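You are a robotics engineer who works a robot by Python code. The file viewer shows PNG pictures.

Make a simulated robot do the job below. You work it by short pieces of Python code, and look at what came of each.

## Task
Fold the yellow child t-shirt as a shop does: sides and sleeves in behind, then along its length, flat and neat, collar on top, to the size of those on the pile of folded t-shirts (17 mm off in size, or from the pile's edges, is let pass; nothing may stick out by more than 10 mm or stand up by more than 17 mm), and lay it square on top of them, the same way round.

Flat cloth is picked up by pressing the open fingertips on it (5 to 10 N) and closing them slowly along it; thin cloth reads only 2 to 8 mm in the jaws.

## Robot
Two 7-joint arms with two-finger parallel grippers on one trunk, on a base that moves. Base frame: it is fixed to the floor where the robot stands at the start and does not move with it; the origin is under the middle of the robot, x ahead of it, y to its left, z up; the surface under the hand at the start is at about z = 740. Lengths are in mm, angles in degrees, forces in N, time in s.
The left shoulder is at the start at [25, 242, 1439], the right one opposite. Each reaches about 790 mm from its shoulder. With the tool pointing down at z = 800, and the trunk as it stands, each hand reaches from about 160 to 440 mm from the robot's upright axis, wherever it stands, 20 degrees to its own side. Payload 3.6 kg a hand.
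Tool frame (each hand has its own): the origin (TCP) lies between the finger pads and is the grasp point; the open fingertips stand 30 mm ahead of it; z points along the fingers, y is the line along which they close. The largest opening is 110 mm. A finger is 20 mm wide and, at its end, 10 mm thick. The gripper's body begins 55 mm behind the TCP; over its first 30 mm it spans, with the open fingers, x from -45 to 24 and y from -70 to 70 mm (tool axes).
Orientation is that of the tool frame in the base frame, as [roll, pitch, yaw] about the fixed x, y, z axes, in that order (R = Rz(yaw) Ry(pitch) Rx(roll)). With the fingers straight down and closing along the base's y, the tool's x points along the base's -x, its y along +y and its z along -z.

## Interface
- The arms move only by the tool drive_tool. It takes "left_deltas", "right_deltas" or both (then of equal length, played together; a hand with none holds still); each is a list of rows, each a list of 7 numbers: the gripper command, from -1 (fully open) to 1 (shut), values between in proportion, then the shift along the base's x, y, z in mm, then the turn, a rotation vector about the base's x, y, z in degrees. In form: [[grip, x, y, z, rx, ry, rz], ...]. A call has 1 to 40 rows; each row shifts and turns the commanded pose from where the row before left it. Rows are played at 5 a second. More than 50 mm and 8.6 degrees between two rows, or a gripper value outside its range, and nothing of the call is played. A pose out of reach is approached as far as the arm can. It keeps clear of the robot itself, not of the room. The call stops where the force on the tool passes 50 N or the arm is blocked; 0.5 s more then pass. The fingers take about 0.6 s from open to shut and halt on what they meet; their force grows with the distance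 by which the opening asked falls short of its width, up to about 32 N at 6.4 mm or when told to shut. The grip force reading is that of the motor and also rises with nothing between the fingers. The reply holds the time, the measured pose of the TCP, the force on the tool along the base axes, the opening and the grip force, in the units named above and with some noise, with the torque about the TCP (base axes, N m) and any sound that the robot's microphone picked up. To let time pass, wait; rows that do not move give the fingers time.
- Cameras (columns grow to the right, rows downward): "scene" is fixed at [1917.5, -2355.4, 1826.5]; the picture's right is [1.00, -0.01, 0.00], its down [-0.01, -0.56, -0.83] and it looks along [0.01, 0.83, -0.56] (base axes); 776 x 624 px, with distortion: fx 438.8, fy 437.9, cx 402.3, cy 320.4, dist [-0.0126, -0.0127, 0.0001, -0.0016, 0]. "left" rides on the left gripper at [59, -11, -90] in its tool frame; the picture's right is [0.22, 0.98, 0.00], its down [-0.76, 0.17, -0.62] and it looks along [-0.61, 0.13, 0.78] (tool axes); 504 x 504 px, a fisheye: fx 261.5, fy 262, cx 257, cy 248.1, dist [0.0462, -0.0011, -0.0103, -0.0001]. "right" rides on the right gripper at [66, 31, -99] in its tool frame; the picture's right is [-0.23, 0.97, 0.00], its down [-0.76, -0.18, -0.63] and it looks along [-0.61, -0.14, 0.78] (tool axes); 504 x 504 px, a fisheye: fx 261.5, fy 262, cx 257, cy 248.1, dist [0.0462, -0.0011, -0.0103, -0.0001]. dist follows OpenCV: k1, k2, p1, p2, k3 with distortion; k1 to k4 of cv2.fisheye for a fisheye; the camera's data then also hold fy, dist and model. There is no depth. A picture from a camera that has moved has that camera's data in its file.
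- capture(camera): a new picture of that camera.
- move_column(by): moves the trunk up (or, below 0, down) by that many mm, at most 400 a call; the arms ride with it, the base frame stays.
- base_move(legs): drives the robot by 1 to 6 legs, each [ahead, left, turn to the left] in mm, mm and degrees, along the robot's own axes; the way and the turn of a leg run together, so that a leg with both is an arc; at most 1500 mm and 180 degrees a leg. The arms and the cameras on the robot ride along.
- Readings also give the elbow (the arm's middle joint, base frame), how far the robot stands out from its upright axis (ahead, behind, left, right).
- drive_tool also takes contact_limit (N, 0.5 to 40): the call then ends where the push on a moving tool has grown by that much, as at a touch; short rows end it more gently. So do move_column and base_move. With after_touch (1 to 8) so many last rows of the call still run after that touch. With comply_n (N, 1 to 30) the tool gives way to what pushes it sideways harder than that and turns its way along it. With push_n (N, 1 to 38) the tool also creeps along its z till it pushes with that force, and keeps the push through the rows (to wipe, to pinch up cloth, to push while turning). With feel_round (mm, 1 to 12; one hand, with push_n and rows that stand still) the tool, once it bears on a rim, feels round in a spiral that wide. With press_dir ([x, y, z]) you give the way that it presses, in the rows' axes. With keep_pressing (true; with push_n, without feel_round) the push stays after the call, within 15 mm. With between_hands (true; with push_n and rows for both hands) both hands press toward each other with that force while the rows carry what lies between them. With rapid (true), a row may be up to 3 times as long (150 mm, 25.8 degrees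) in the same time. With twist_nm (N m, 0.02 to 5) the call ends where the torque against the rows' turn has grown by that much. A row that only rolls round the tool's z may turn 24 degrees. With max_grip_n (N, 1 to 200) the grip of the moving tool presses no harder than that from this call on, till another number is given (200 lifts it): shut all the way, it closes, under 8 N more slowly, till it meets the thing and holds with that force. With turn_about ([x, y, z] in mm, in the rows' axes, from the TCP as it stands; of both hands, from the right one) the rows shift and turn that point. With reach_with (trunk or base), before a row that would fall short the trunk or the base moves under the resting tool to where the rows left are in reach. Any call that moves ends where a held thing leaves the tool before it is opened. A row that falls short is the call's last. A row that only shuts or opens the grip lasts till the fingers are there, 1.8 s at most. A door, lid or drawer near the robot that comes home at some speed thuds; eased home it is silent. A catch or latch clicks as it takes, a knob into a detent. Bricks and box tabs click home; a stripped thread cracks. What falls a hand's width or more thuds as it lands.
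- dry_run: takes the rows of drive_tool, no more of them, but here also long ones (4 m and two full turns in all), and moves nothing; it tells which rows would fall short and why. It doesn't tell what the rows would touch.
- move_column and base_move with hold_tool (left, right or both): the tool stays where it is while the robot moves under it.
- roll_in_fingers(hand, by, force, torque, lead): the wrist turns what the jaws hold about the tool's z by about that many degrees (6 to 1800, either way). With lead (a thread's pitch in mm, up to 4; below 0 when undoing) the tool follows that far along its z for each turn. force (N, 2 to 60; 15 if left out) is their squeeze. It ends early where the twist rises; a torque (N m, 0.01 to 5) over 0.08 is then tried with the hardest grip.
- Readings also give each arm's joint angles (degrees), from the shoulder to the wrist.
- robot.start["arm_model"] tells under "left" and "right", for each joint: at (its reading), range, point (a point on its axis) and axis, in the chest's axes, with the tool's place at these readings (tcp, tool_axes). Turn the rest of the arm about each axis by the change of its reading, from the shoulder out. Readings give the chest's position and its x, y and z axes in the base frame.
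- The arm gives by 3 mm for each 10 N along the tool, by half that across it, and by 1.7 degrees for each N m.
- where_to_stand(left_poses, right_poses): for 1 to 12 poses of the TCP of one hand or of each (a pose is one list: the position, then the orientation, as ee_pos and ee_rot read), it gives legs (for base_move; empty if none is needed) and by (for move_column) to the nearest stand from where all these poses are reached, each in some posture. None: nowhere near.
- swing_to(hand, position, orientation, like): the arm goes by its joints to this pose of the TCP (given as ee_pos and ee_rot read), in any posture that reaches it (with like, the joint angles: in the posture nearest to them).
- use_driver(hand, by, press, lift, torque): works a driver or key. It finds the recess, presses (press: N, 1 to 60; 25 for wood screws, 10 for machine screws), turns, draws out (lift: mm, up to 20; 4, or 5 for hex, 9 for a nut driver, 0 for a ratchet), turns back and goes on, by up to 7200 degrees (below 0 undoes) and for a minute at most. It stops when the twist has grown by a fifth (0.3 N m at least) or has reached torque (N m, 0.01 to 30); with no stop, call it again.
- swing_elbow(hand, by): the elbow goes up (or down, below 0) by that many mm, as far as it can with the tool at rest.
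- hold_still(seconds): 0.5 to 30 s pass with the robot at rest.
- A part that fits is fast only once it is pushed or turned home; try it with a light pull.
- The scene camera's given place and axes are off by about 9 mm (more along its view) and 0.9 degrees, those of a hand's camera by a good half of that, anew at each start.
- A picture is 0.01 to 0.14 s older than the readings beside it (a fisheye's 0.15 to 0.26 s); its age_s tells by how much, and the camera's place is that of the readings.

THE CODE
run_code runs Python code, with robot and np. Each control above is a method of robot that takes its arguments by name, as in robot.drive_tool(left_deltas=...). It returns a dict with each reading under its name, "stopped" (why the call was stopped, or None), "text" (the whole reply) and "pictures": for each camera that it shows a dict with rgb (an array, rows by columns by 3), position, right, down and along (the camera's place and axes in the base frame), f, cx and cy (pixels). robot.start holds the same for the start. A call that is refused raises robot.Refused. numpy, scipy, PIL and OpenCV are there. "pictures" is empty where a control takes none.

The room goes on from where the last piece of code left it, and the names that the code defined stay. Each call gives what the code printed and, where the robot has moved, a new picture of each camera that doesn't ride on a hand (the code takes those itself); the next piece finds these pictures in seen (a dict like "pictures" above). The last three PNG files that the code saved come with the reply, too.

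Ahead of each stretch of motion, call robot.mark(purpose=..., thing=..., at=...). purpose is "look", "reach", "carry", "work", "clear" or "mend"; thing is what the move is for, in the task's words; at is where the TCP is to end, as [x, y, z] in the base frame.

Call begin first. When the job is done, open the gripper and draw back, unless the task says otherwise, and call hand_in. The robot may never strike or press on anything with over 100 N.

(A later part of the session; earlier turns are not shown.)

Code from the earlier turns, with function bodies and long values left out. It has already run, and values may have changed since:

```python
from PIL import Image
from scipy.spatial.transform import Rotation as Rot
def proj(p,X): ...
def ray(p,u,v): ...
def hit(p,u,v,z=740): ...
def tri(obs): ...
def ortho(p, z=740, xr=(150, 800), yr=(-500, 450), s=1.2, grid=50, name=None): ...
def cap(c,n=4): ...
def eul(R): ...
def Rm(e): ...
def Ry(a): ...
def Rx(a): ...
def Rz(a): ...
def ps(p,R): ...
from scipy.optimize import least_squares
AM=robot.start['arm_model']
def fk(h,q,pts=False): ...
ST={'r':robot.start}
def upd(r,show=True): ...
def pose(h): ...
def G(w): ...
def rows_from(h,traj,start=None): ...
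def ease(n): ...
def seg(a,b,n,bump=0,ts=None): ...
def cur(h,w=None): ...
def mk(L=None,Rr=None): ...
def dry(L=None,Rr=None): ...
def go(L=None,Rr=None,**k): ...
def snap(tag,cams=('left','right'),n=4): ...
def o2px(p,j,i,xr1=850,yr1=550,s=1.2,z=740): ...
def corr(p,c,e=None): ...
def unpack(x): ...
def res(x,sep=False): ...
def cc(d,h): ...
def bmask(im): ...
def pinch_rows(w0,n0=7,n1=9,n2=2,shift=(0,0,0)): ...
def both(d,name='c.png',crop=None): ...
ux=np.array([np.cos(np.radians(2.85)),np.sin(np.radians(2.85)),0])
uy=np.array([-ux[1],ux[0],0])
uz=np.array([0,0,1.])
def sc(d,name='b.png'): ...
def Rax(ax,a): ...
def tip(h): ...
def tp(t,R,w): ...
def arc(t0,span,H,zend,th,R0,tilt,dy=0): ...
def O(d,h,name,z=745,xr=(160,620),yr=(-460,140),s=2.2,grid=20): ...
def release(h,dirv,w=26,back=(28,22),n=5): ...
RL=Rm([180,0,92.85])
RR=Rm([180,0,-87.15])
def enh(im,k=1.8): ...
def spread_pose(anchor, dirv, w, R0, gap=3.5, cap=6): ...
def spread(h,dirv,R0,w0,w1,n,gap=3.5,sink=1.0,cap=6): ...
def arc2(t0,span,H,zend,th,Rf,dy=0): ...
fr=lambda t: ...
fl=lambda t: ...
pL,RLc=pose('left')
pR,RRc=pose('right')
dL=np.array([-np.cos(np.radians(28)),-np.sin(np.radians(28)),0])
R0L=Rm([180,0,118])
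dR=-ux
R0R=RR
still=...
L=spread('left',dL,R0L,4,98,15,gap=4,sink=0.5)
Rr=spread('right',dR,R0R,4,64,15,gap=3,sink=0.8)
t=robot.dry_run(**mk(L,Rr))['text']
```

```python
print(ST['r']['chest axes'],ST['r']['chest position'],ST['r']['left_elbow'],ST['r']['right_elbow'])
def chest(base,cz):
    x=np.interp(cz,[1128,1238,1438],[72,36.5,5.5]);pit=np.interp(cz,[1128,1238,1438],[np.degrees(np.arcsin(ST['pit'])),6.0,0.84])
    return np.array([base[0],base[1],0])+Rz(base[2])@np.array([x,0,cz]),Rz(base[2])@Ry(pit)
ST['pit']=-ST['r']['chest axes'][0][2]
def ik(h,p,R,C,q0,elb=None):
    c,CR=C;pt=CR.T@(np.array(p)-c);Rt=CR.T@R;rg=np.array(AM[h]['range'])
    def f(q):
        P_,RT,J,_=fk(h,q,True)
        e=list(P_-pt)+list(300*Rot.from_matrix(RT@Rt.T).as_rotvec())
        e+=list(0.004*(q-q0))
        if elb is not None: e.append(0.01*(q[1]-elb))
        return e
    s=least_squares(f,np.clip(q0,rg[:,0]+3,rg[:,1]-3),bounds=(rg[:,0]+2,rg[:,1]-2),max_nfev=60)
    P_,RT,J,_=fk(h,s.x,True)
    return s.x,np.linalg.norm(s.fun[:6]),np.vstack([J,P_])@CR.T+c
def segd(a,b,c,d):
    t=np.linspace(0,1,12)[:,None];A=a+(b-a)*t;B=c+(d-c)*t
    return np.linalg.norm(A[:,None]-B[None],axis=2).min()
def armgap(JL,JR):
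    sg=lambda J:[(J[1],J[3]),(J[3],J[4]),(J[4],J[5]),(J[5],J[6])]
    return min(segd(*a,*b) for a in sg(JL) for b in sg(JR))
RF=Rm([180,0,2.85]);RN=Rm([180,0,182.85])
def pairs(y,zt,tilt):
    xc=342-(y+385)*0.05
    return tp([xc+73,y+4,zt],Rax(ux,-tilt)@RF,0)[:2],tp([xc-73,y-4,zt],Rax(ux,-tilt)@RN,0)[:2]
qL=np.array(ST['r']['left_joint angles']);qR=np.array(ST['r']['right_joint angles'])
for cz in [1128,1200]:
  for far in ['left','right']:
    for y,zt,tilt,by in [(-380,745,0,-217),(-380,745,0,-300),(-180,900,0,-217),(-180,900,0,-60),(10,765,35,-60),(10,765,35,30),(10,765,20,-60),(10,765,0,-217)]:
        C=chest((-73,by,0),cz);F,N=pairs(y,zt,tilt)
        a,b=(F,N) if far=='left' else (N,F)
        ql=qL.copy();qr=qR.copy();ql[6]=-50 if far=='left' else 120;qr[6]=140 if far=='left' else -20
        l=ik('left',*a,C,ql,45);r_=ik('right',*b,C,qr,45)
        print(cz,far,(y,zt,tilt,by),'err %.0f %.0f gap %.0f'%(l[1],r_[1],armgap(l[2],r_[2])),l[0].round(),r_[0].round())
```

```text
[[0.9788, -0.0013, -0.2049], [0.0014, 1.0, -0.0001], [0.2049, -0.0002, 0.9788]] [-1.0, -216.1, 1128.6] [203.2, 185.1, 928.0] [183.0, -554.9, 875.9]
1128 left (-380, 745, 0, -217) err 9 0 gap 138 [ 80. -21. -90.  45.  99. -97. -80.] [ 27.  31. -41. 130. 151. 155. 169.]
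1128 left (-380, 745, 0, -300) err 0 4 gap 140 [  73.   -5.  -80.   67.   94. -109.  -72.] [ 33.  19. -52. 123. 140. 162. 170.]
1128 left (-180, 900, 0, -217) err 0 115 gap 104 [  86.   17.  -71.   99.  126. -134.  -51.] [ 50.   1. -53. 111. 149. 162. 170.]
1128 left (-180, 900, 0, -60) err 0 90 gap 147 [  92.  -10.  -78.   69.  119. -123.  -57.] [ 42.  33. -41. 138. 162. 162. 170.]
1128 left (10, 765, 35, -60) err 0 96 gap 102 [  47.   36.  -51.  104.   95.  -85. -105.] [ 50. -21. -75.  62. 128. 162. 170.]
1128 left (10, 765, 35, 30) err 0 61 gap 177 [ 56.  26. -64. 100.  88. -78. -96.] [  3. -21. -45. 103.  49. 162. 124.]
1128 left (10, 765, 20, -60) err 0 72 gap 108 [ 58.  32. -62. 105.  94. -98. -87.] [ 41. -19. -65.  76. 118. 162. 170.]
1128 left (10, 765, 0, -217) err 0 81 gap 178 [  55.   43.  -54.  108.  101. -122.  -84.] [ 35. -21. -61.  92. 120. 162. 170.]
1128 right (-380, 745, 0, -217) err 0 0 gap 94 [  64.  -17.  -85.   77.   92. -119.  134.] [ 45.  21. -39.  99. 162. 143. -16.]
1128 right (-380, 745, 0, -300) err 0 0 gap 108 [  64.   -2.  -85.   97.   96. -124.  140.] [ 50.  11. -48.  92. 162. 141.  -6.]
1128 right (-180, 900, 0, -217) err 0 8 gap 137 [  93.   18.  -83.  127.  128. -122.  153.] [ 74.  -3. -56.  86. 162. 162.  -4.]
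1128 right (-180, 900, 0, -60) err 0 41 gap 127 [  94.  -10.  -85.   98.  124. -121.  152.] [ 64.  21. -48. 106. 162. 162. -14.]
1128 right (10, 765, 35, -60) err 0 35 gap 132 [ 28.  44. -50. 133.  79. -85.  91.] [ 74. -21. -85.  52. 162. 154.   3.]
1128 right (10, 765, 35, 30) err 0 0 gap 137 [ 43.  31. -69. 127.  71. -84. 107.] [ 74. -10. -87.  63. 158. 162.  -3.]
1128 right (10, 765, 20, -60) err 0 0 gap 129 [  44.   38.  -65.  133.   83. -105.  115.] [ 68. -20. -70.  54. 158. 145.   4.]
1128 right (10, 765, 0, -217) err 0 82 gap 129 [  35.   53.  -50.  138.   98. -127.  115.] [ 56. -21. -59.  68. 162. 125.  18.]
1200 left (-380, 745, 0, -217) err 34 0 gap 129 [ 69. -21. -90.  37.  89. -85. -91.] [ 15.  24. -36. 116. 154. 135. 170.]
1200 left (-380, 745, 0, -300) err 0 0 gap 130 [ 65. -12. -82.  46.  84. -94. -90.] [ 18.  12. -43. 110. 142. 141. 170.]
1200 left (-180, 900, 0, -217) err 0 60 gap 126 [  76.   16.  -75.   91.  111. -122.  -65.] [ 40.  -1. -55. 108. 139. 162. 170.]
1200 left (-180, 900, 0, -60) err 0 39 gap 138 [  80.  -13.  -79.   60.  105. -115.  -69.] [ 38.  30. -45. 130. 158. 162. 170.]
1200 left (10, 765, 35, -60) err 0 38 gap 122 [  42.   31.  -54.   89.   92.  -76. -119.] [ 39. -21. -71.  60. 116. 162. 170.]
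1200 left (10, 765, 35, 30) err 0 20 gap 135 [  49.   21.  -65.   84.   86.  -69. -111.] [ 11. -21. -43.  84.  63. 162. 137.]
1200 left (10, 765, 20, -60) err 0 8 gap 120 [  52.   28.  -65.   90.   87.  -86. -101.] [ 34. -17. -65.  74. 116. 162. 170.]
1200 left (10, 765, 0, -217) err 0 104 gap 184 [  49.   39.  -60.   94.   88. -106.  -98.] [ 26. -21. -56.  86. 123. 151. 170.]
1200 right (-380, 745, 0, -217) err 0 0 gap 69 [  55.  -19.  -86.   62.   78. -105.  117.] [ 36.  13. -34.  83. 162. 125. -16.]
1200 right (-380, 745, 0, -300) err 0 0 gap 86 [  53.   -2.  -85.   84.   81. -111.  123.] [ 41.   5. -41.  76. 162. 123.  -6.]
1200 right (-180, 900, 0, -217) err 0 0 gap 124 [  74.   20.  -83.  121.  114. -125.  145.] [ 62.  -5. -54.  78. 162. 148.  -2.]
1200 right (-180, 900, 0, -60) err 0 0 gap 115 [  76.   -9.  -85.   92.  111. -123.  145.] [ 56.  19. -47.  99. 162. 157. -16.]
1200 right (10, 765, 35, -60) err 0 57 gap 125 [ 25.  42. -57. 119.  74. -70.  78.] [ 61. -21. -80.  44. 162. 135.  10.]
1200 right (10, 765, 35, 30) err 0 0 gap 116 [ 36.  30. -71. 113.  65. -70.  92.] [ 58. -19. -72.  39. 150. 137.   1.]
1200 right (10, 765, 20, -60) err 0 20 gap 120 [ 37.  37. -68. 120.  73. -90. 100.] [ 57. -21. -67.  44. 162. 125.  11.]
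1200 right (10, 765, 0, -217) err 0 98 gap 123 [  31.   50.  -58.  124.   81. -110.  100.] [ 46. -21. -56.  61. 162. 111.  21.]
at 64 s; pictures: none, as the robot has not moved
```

```python
import time
def evalstand(base,cz,far,y,zt,tilt):
    C=chest(base,cz);F,N=pairs(y,zt,tilt)
    a,b=(F,N) if far=='left' else (N,F)
    ql=np.array([55,25,-65,95,90,-115,-50 if far=='left' else 120.]);qr=np.array([35,15,-35,95,140,135,120 if far=='left' else -20.])
    l=ik('left',*a,C,ql,45);r_=ik('right',*b,C,qr,45)
    return l,r_
t0=time.time()
for cz in [1180,1240]:
  for far,hd in [('left',-25),('left',-45),('right',0),('right',25)]:
    for y,zt,tilt in [(-380,745,0),(10,765,30)]:
        out=[]
        for dy in ([-50,50,150,250,350] if hd<0 else [-250,-150,-50,50,150]):
            l,r_=evalstand((-50,y+dy,hd),cz,far,y,zt,tilt)
            out.append('%d:e%.0f/%.0f g%.0f j2 %.0f/%.0f j4 %.0f/%.0f R5-7 %.0f,%.0f,%.0f'%(dy,l[1],r_[1],armgap(l[2],r_[2]),l[0][1],r_[0][1],l[0][3],r_[0][3],*r_[0][4:]) if max(l[1],r_[1])<2 else '%d:x'%dy)
        print(cz,far,hd,y,' | '.join(out))
print(time.time()-t0)
```

```text
1180 left -25 -380 -50:x | 50:e0/0 g146 j2 34/-7 j4 100/93 R5-7 147,138,170 | 150:e0/0 g146 j2 17/7 j4 81/102 R5-7 153,139,163 | 250:e0/0 g145 j2 -4/17 j4 52/105 R5-7 157,137,153 | 350:x
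1180 left -25 10 -50:x | 50:x | 150:e0/0 g146 j2 34/-17 j4 104/96 R5-7 67,162,116 | 250:e0/0 g146 j2 18/-4 j4 87/105 R5-7 76,162,110 | 350:e0/0 g146 j2 -1/17 j4 60/109 R5-7 104,161,121
1180 left -45 -380 -50:x | 50:x | 150:e0/0 g146 j2 43/-11 j4 104/82 R5-7 159,130,158 | 250:e0/0 g146 j2 28/-3 j4 84/84 R5-7 162,129,148 | 350:e0/0 g146 j2 8/1 j4 52/78 R5-7 162,127,135
1180 left -45 10 -50:x | 50:x | 150:e0/0 g146 j2 53/-19 j4 121/79 R5-7 118,162,145 | 250:e0/0 g146 j2 42/-6 j4 108/87 R5-7 125,154,144 | 350:e0/0 g146 j2 28/4 j4 89/89 R5-7 136,140,145
1180 right 0 -380 -250:x | -150:x | -50:e0/0 g110 j2 22/-10 j4 114/67 R5-7 162,122,7 | 50:e0/0 g103 j2 4/5 j4 98/84 R5-7 162,129,-1 | 150:e0/0 g86 j2 -15/17 j4 75/93 R5-7 162,132,-12
1180 right 0 10 -250:x | -150:x | -50:x | 50:e0/0 g129 j2 24/-3 j4 117/70 R5-7 143,158,-7 | 150:e0/0 g127 j2 6/14 j4 102/87 R5-7 143,161,-11
1180 right 25 -380 -250:e0/0 g129 j2 27/-15 j4 105/48 R5-7 162,112,25 | -150:e0/0 g134 j2 13/5 j4 101/80 R5-7 162,127,21 | -50:e0/0 g128 j2 -3/17 j4 92/98 R5-7 158,135,11 | 50:e0/0 g120 j2 -20/29 j4 75/111 R5-7 162,135,5 | 150:x
1180 right 25 10 -250:x | -150:e0/0 g139 j2 29/-10 j4 109/49 R5-7 149,153,9 | -50:e0/0 g146 j2 16/13 j4 106/81 R5-7 157,162,13 | 50:e0/0 g146 j2 0/31 j4 97/100 R5-7 158,162,14 | 150:e0/0 g143 j2 -17/46 j4 81/113 R5-7 151,162,6
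1240 left -25 -380 -50:x | 50:e0/0 g145 j2 29/-10 j4 86/80 R5-7 148,121,170 | 150:e0/0 g145 j2 11/3 j4 65/89 R5-7 157,122,165 | 250:x | 350:x
1240 left -25 10 -50:x | 50:e0/0 g143 j2 44/-20 j4 102/65 R5-7 122,148,168 | 150:e0/0 g145 j2 29/-5 j4 90/83 R5-7 113,153,153 | 250:e0/0 g146 j2 13/8 j4 71/93 R5-7 118,146,150 | 350:e0/0 g142 j2 -11/15 j4 34/96 R5-7 125,133,145
1240 left -45 -380 -50:x | 50:x | 150:e0/0 g146 j2 39/-14 j4 90/68 R5-7 162,113,160 | 250:e0/0 g146 j2 22/-8 j4 68/69 R5-7 162,113,147 | 350:x
1240 left -45 10 -50:x | 50:x | 150:e0/0 g146 j2 51/-21 j4 108/65 R5-7 127,133,160 | 250:e0/0 g146 j2 37/-9 j4 94/74 R5-7 132,129,155 | 350:e0/0 g146 j2 22/0 j4 73/75 R5-7 142,120,154
1240 right 0 -380 -250:x | -150:x | -50:e0/0 g93 j2 20/-17 j4 101/47 R5-7 162,103,7 | 50:e0/0 g85 j2 3/-1 j4 85/68 R5-7 162,113,-2 | 150:e0/0 g65 j2 -17/10 j4 60/79 R5-7 162,117,-12
1240 right 0 10 -250:x | -150:x | -50:x | 50:e0/0 g116 j2 22/-10 j4 105/51 R5-7 149,133,3 | 150:e0/0 g112 j2 5/8 j4 90/72 R5-7 146,139,-3
1240 right 25 -380 -250:x | -150:e0/0 g122 j2 11/-2 j4 89/63 R5-7 162,111,21 | -50:e0/0 g116 j2 -4/11 j4 79/84 R5-7 160,119,12 | 50:x | 150:x
1240 right 25 10 -250:x | -150:x | -50:e0/0 g137 j2 14/5 j4 93/64 R5-7 148,147,10 | 50:e0/0 g137 j2 -1/22 j4 84/86 R5-7 142,155,4 | 150:e0/0 g130 j2 -17/35 j4 68/99 R5-7 141,153,-1
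9.933933019638062
at 64 s; pictures: none, as the robot has not moved
```

```python
def hop(h,target,n=8,up=(10,26),bump=8):
    p,R=pose(h);w=ST['r'][h+'_width']
    T=[(p+uz*up[0],R,w),(p+uz*up[1],R,w)]
    hi=(target[0]+uz*20,target[1],target[2])
    return T+seg(T[-1],hi,n,bump=bump)+[(target[0]+uz*8,target[1],target[2]),target]
L=hop('left',spread_pose([275,-212,751],ux,4,RL));Rr=hop('right',spread_pose([283,-366,751],ux,4,RR))
t=robot.dry_run(**mk(L,Rr))['text'];print(t)
if t.startswith('every'):
    robot.mark(purpose='work',thing='yellow t-shirt: smooth the near side edge',at=[297,-211,777])
    go(L,Rr)
    upd(robot.drive_tool(left_deltas=still(4,6),right_deltas=still(4,6),push_n=4))
    print(tip('left'),tip('right'))
    d=snap('sm3a');both(d,'c.png',(0,330,60,440))
    go(spread('left',ux,RL,4,44,9,gap=2,sink=0.6,cap=6),spread('right',ux,RR,4,46,9,gap=2,sink=0.6,cap=6))
    d=snap('sm3b',('left','right','scene'));both(d,'a.png',(0,330,60,440));sc(d)
```

```text
every row is in reach
stopped: None
left [ 273.3 -212.3  779.6] [174.3  -0.4  92.7] F [-0.3  0.   0.1] w 4.2 gf 0.0 q [  56.   13.  -78.  115.   94. -137.   54.]
right [ 280.7 -366.4  778.7] [-174.4    0.2  -87.2] F [0.6 0.5 0. ] w 3.4 gf 0.1 q [ 26.  28. -42. 131. 145. 153.  79.]
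base [-73.2, -216.8, 0.0] chest [-1.0, -216.3, 1129.0] t 66.6
stopped: None
left [ 273.9 -212.6  775.9] [174.3  -0.3  92.7] F [-0.8  0.2  4. ] w 4.2 gf 0.4 q [  55.   13.  -78.  115.   93. -136.   53.]
right [ 281.6 -366.2  775.5] [-174.5    0.2  -87.2] F [-0.5  0.1  4.9] w 3.4 gf 0.3 q [ 26.  27. -42. 130. 145. 152.  79.]
base [-73.2, -216.8, 0.0] chest [-1.4, -216.2, 1129.1] t 68.0
[ 276.9 -212.3  746. ] [ 284.5 -366.   745.6]
stopped: None
left [ 294.5 -211.4  776.4] [178.    0.4  93.1] F [-1.6  0.4  4.3] w 44.5 gf 0.5 q [  56.   13.  -74.  110.   95. -134.   46.]
right [ 303.8 -365.2  775.8] [-178.2   -0.1  -87.1] F [-0.6 -0.3  3.5] w 46.2 gf 0.6 q [ 31.  26. -42. 124. 148. 155.  76.]
base [-73.2, -216.8, 0.0] chest [-1.5, -216.1, 1129.0] t 70.4
at 70 s; pictures: scene, c.png, a.png, b.png
```

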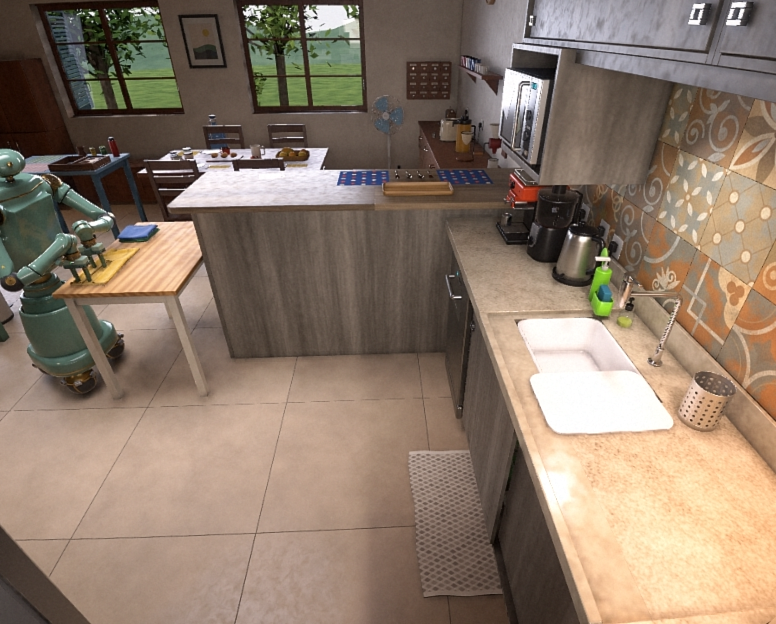

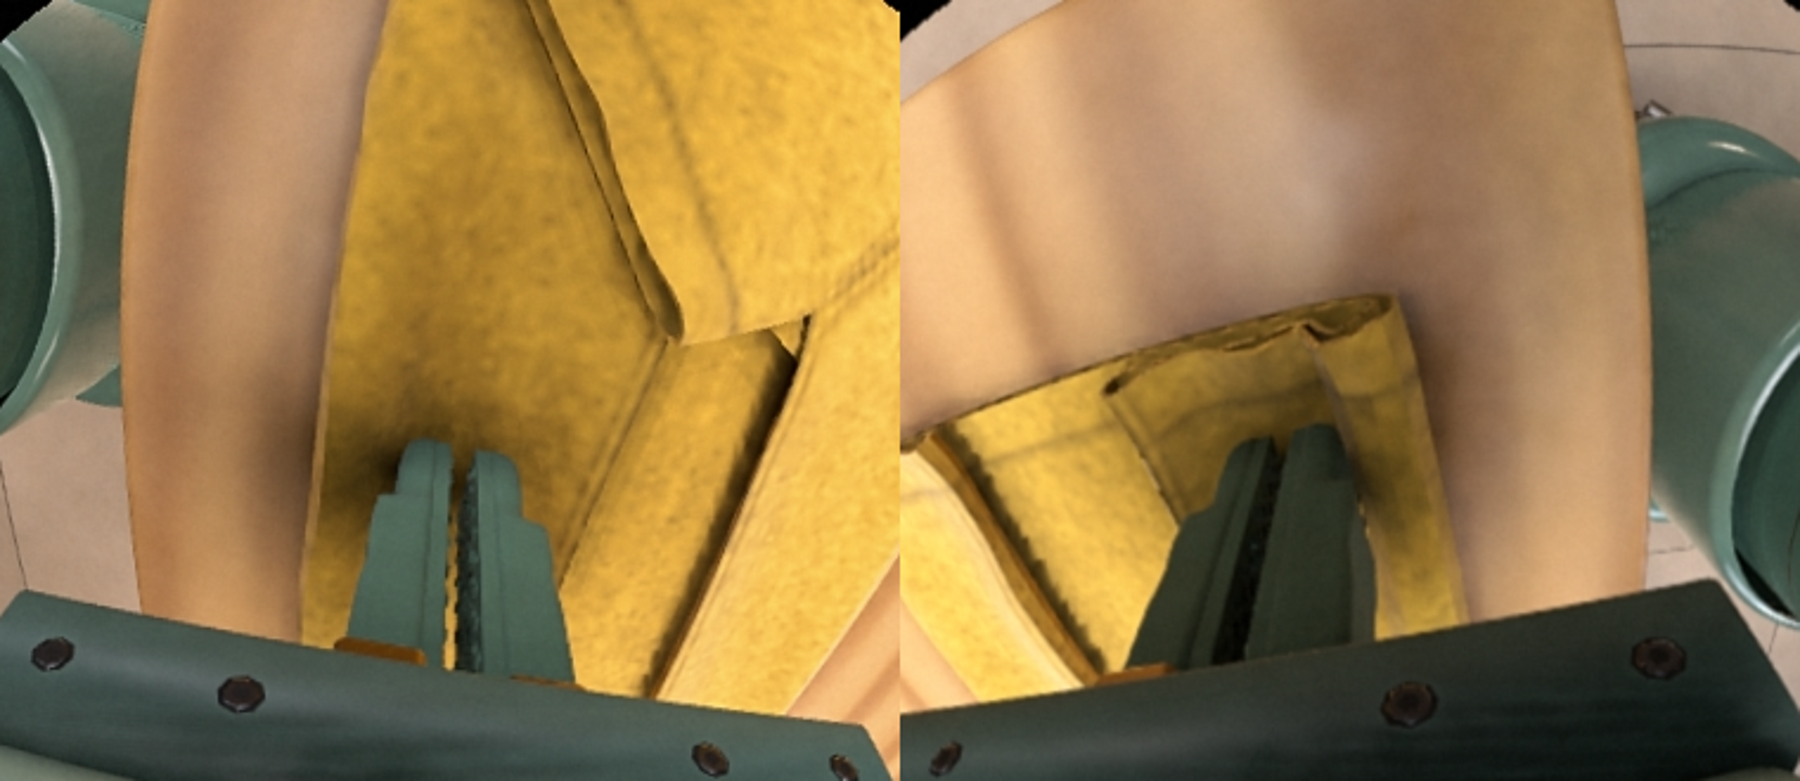

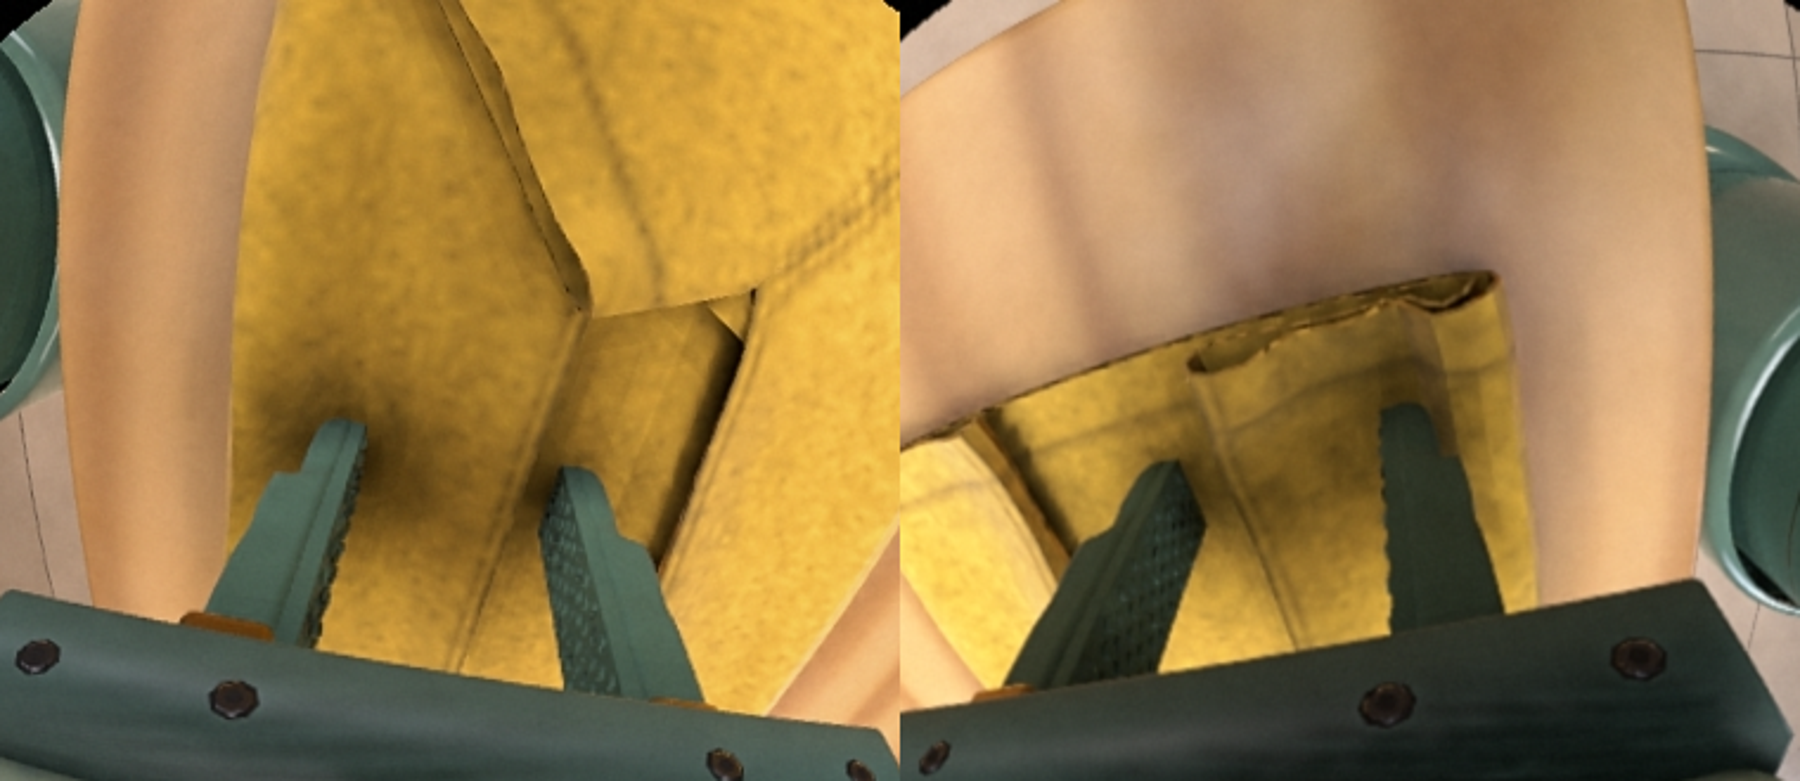

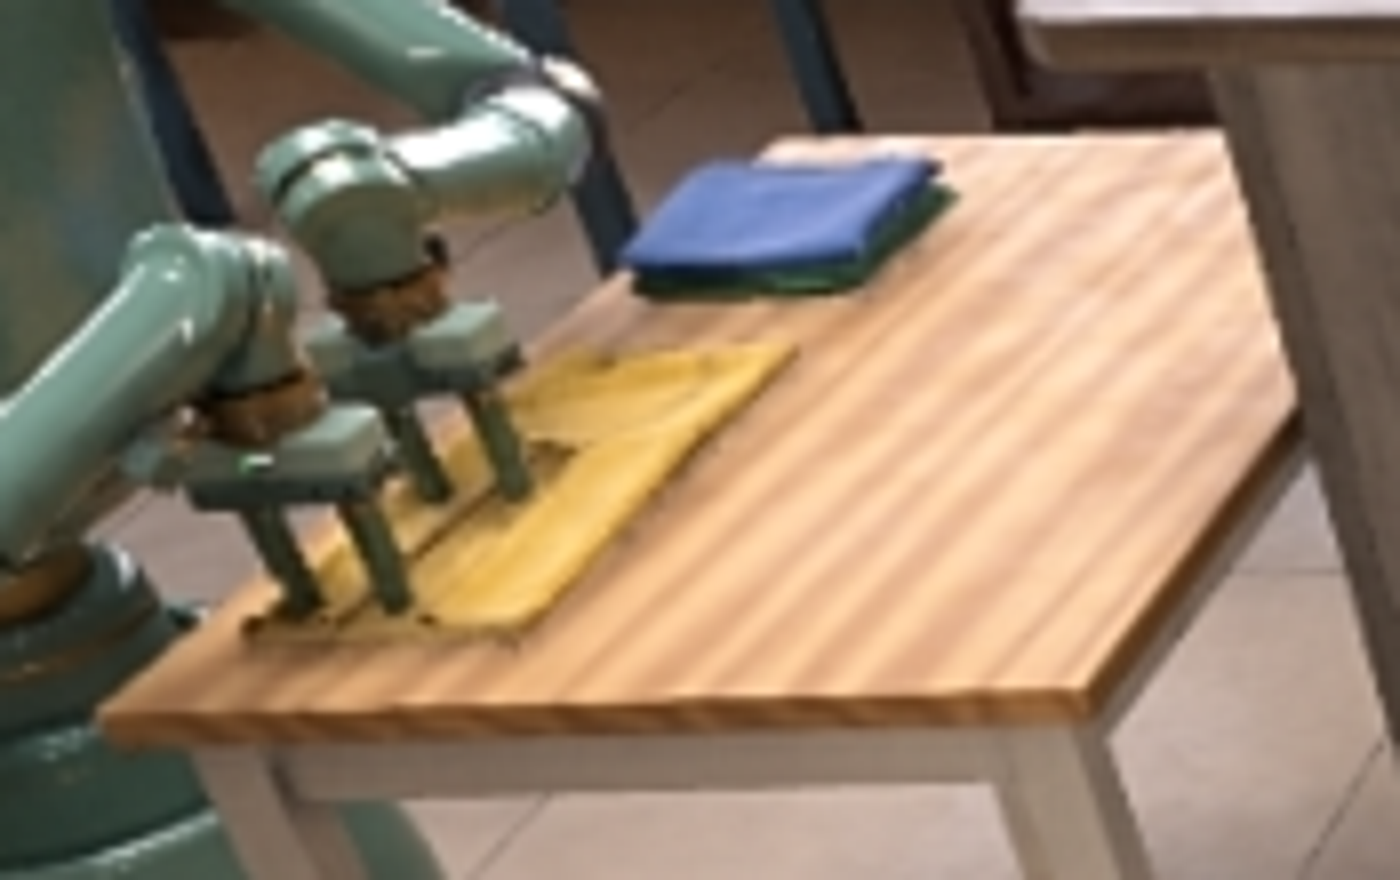

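```python
L=hop('left',spread_pose([398,-275,751],-ux,4,RL),n=7)
p,R=pose('right');Rr=[(p+uz*10,R,46),(p+uz*24-uy*8,R,46)];Rr+=seg(Rr[-1],([265,-425,805],RR,34),9)
t=robot.dry_run(**mk(L,Rr))['text'];print(t)
if t.startswith('every'):
    robot.mark(purpose='work',thing='yellow t-shirt: smooth the far side edge',at=[372,-276,777])
    go(L,Rr)
    upd(robot.drive_tool(left_deltas=still(4,6),push_n=4),False)
    print(tip('left'))
    go(spread('left',-ux,RL,4,54,10,gap=2,sink=0.6,cap=6))
    d=snap('sm4',('left','right','scene'));both(d,'a.png',(0,330,60,440));sc(d)
```

```text
every row is in reach
stopped: None
left [ 399.7 -274.9  779.3] [-174.1   -0.4   92.7] F [-0.3  0.   0.5] w 3.9 gf 0.2 q [  63.   -5.  -64.   70.   94. -128.   22.]
right [ 265.2 -425.2  804.2] [-179.9    0.2  -87.2] F [ 0.3  0.5 -0.2] w 34.2 gf 0.0 q [ 25.  38. -33. 136. 154. 161.  73.]
base [-73.2, -216.8, 0.0] chest [-0.8, -216.3, 1128.3] t 73.4
[ 396.5 -274.7  748.1]
stopped: None
left [ 372.9 -275.6  777.4] [-178.5    0.1   92.5] F [ 0.7 -0.3  2.5] w 53.8 gf 0.1 q [  60.   -2.  -67.   81.   92. -129.   29.]
right [ 265.2 -425.2  804.2] [-179.9    0.2  -87.2] F [ 0.5  0.1 -0.4] w 34.2 gf 0.1 q [ 25.  38. -33. 136. 154. 161.  73.]
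base [-73.2, -216.8, 0.0] chest [-0.9, -216.3, 1128.3] t 77.1
at 77 s; pictures: scene, a.png, b.png
```

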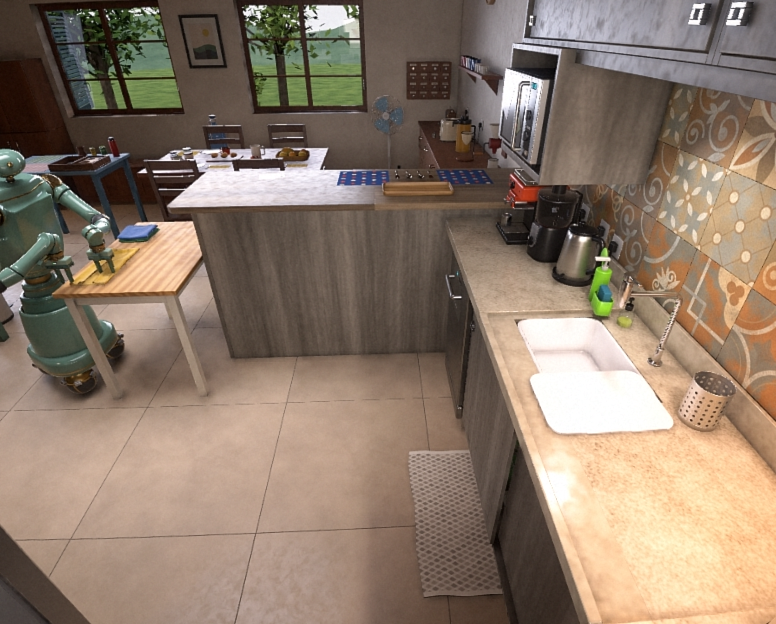

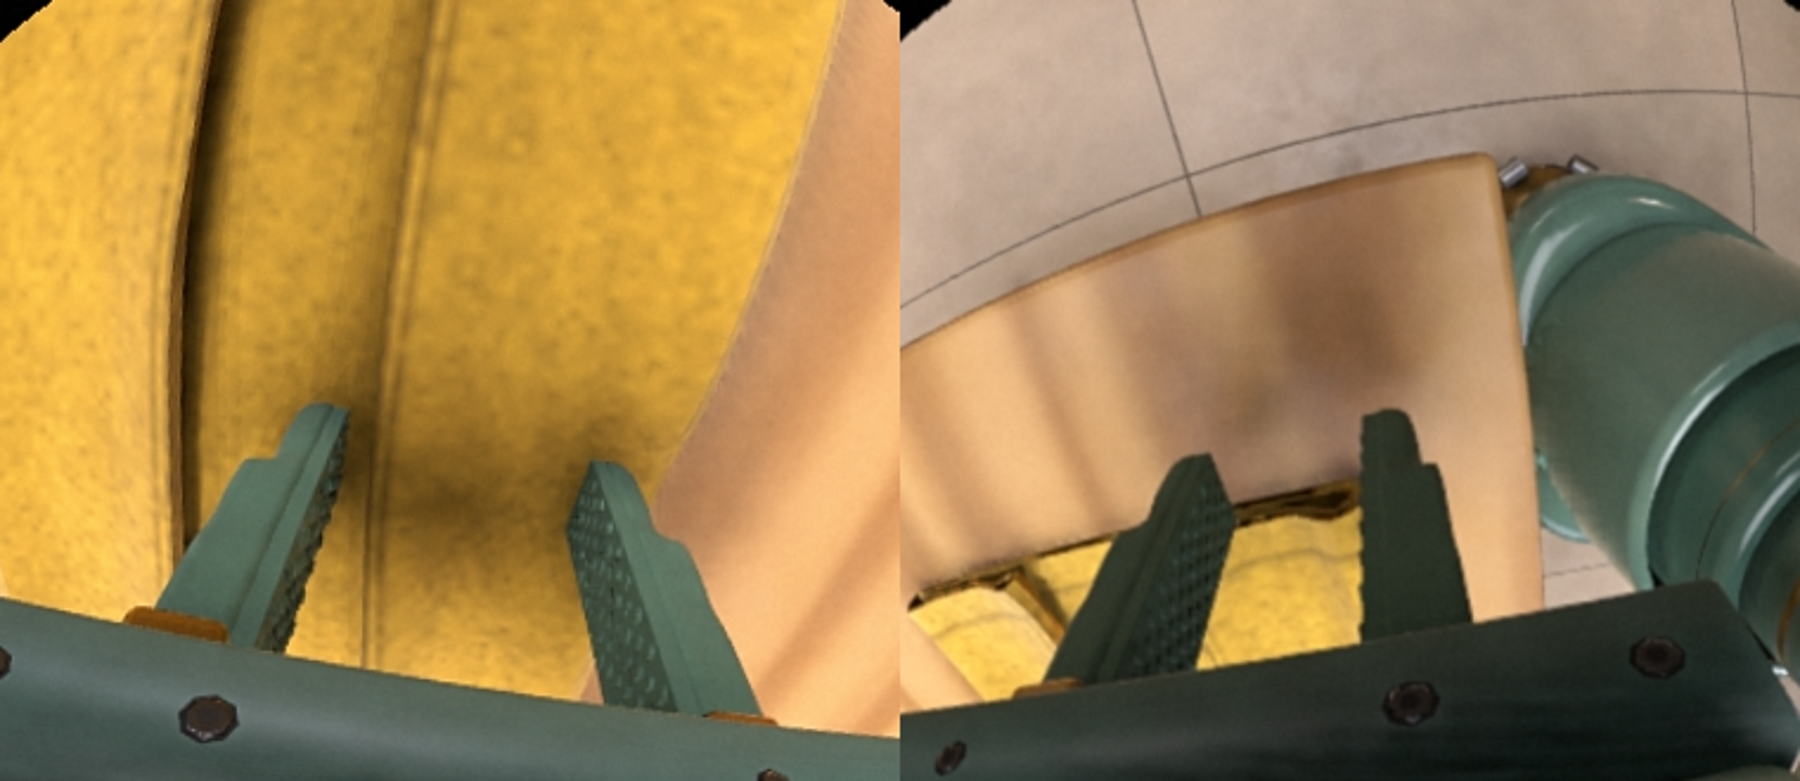

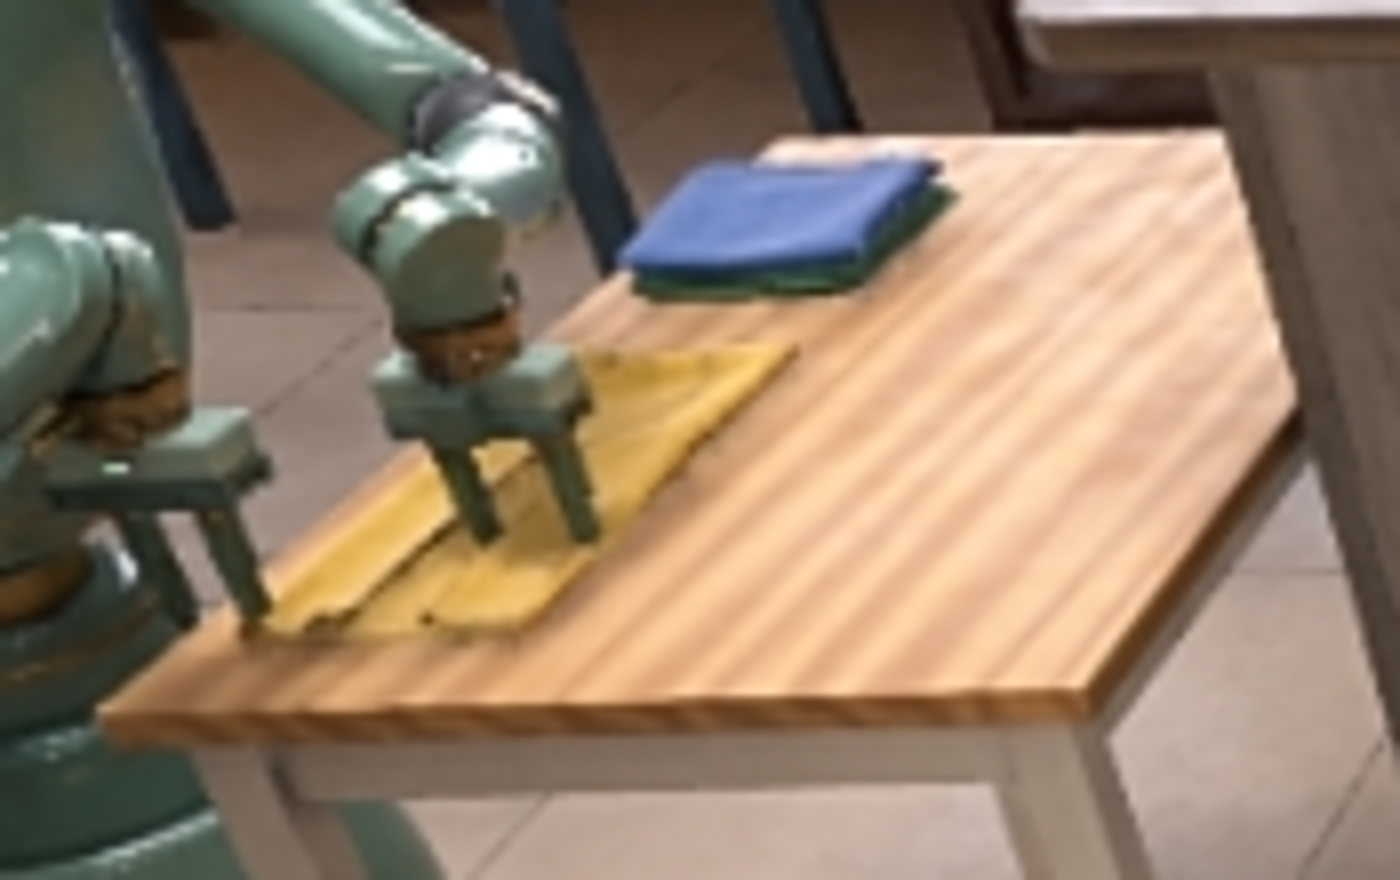

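```python
robot.mark(purpose='reach',thing='yellow t-shirt: hem corners',at=[420,-385,815])
upd(robot.move_column(by=66))
def legs_to(x,y,hd):
    bx,by,bh=ST['r']['robot x, y, heading']
    # a leg with a turn is an arc: give the way along the robot's own (turning) axes
    th=np.radians(hd-bh);dv=Rz(-bh)[:2,:2]@np.array([x-bx,y-by])
    if abs(th)>1e-3:
        M=np.array([[np.sin(th),-(1-np.cos(th))],[1-np.cos(th),np.sin(th)]])/th;dv=np.linalg.solve(M,dv)
    return [[float(dv[0]),float(dv[1]),float(hd-bh)]]
upd(robot.base_move(legs=legs_to(-55,-185,-35),hold_tool='both'))
L=seg(cur('left',40),([421,-380,820],RF,32),13,bump=8);Rr=seg(cur('right',34),([263,-388,820],RN,32),13)
dry(L,Rr)
```

```text
stopped: None
left [ 372.7 -276.   840.6] [-178.1    0.2   92.6] F [-0.4 -0.1 -0.1] w 53.8 gf 0.0 q [  68.   -1.  -80.   75.   96. -112.   22.]
right [ 266.3 -425.4  869.3] [179.9   0.2 -87.1] F [ 0.6  0.4 -0.2] w 34.2 gf 0.0 q [ 24.  35. -32. 131. 150. 164.  66.]
base [-73.2, -216.8, 0.0] chest [-23.0, -216.4, 1194.2] t 78.5
stopped: None
left [ 371.5 -282.2  841.6] [-178.4    0.3   91.9] F [-0.5  0.3 -0.1] w 53.8 gf 0.1 q [  63.   43.  -78.  113.   97. -106.   50.]
right [ 262.4 -430.1  869.9] [-179.6   -0.2  -88.2] F [ 0.8 -0.2 -0.2] w 34.2 gf 0.0 q [ 46.   6. -55. 102. 151. 155.  52.]
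base [-59.3, -183.6, -35.8] chest [-15.0, -214.4, 1194.8] t 84.2
every row is in reach
at 84 s; pictures: scene
```

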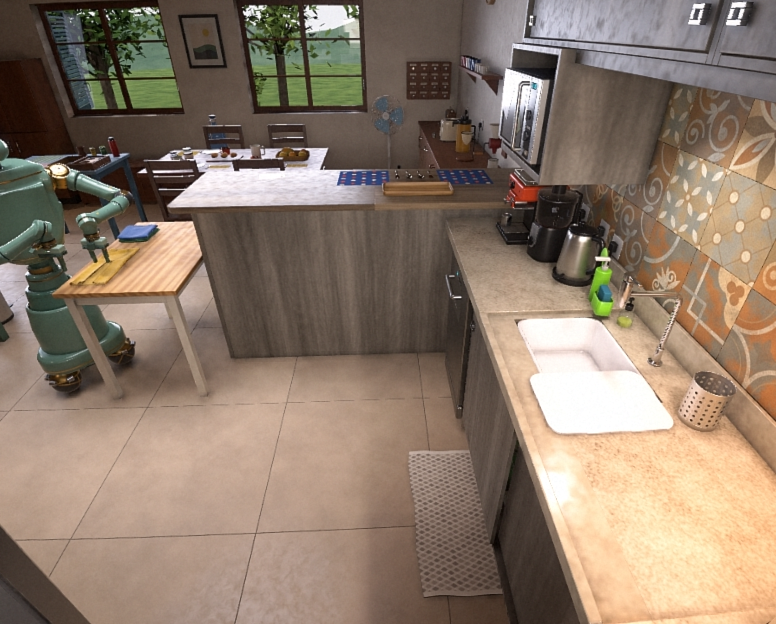

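```python
d0=snap('B_high');O(d0,'left','c.png',z=749,xr=(200,460),yr=(-440,80),s=3)
RFs=Rax(ux,6)@RF;RNs=Rax(ux,6)@RN
L=seg(cur('left',40),([421,-384,812],RFs,34),13,bump=8);Rr=seg(cur('right',34),([263,-392,812],RNs,34),13)
t=robot.dry_run(**mk(L,Rr))['text'];print(t)
if t.startswith('every'):
    go(L,Rr)
    d=snap('B_low',('left','right','scene'));both(d,'a.png',(0,330,60,440))
    Image.fromarray(np.hstack([np.array(O(d,'left',None,z=747,xr=(340,460),yr=(-440,-320),s=7,grid=10)),np.array(O(d,'right',None,z=747,xr=(220,340),yr=(-440,-320),s=7,grid=10))])).save('b.png')
```

```text
every row is in reach
stopped: None
left [ 421.  -384.3  812. ] [-174.2   -0.1    2.8] F [-0.3  0.2 -0.1] w 34.7 gf 0.1 q [  66.   20.  -75.   78.   97. -112.  -50.]
right [ 263.3 -391.6  812.5] [ 173.9    0.  -177.1] F [ 0.6  0.  -0.1] w 34.2 gf 0.0 q [ 25. -10. -38.  95. 127. 152. 121.]
base [-59.3, -183.6, -35.8] chest [-15.1, -214.6, 1194.8] t 87.9
at 88 s; pictures: scene, c.png, a.png, b.png
```

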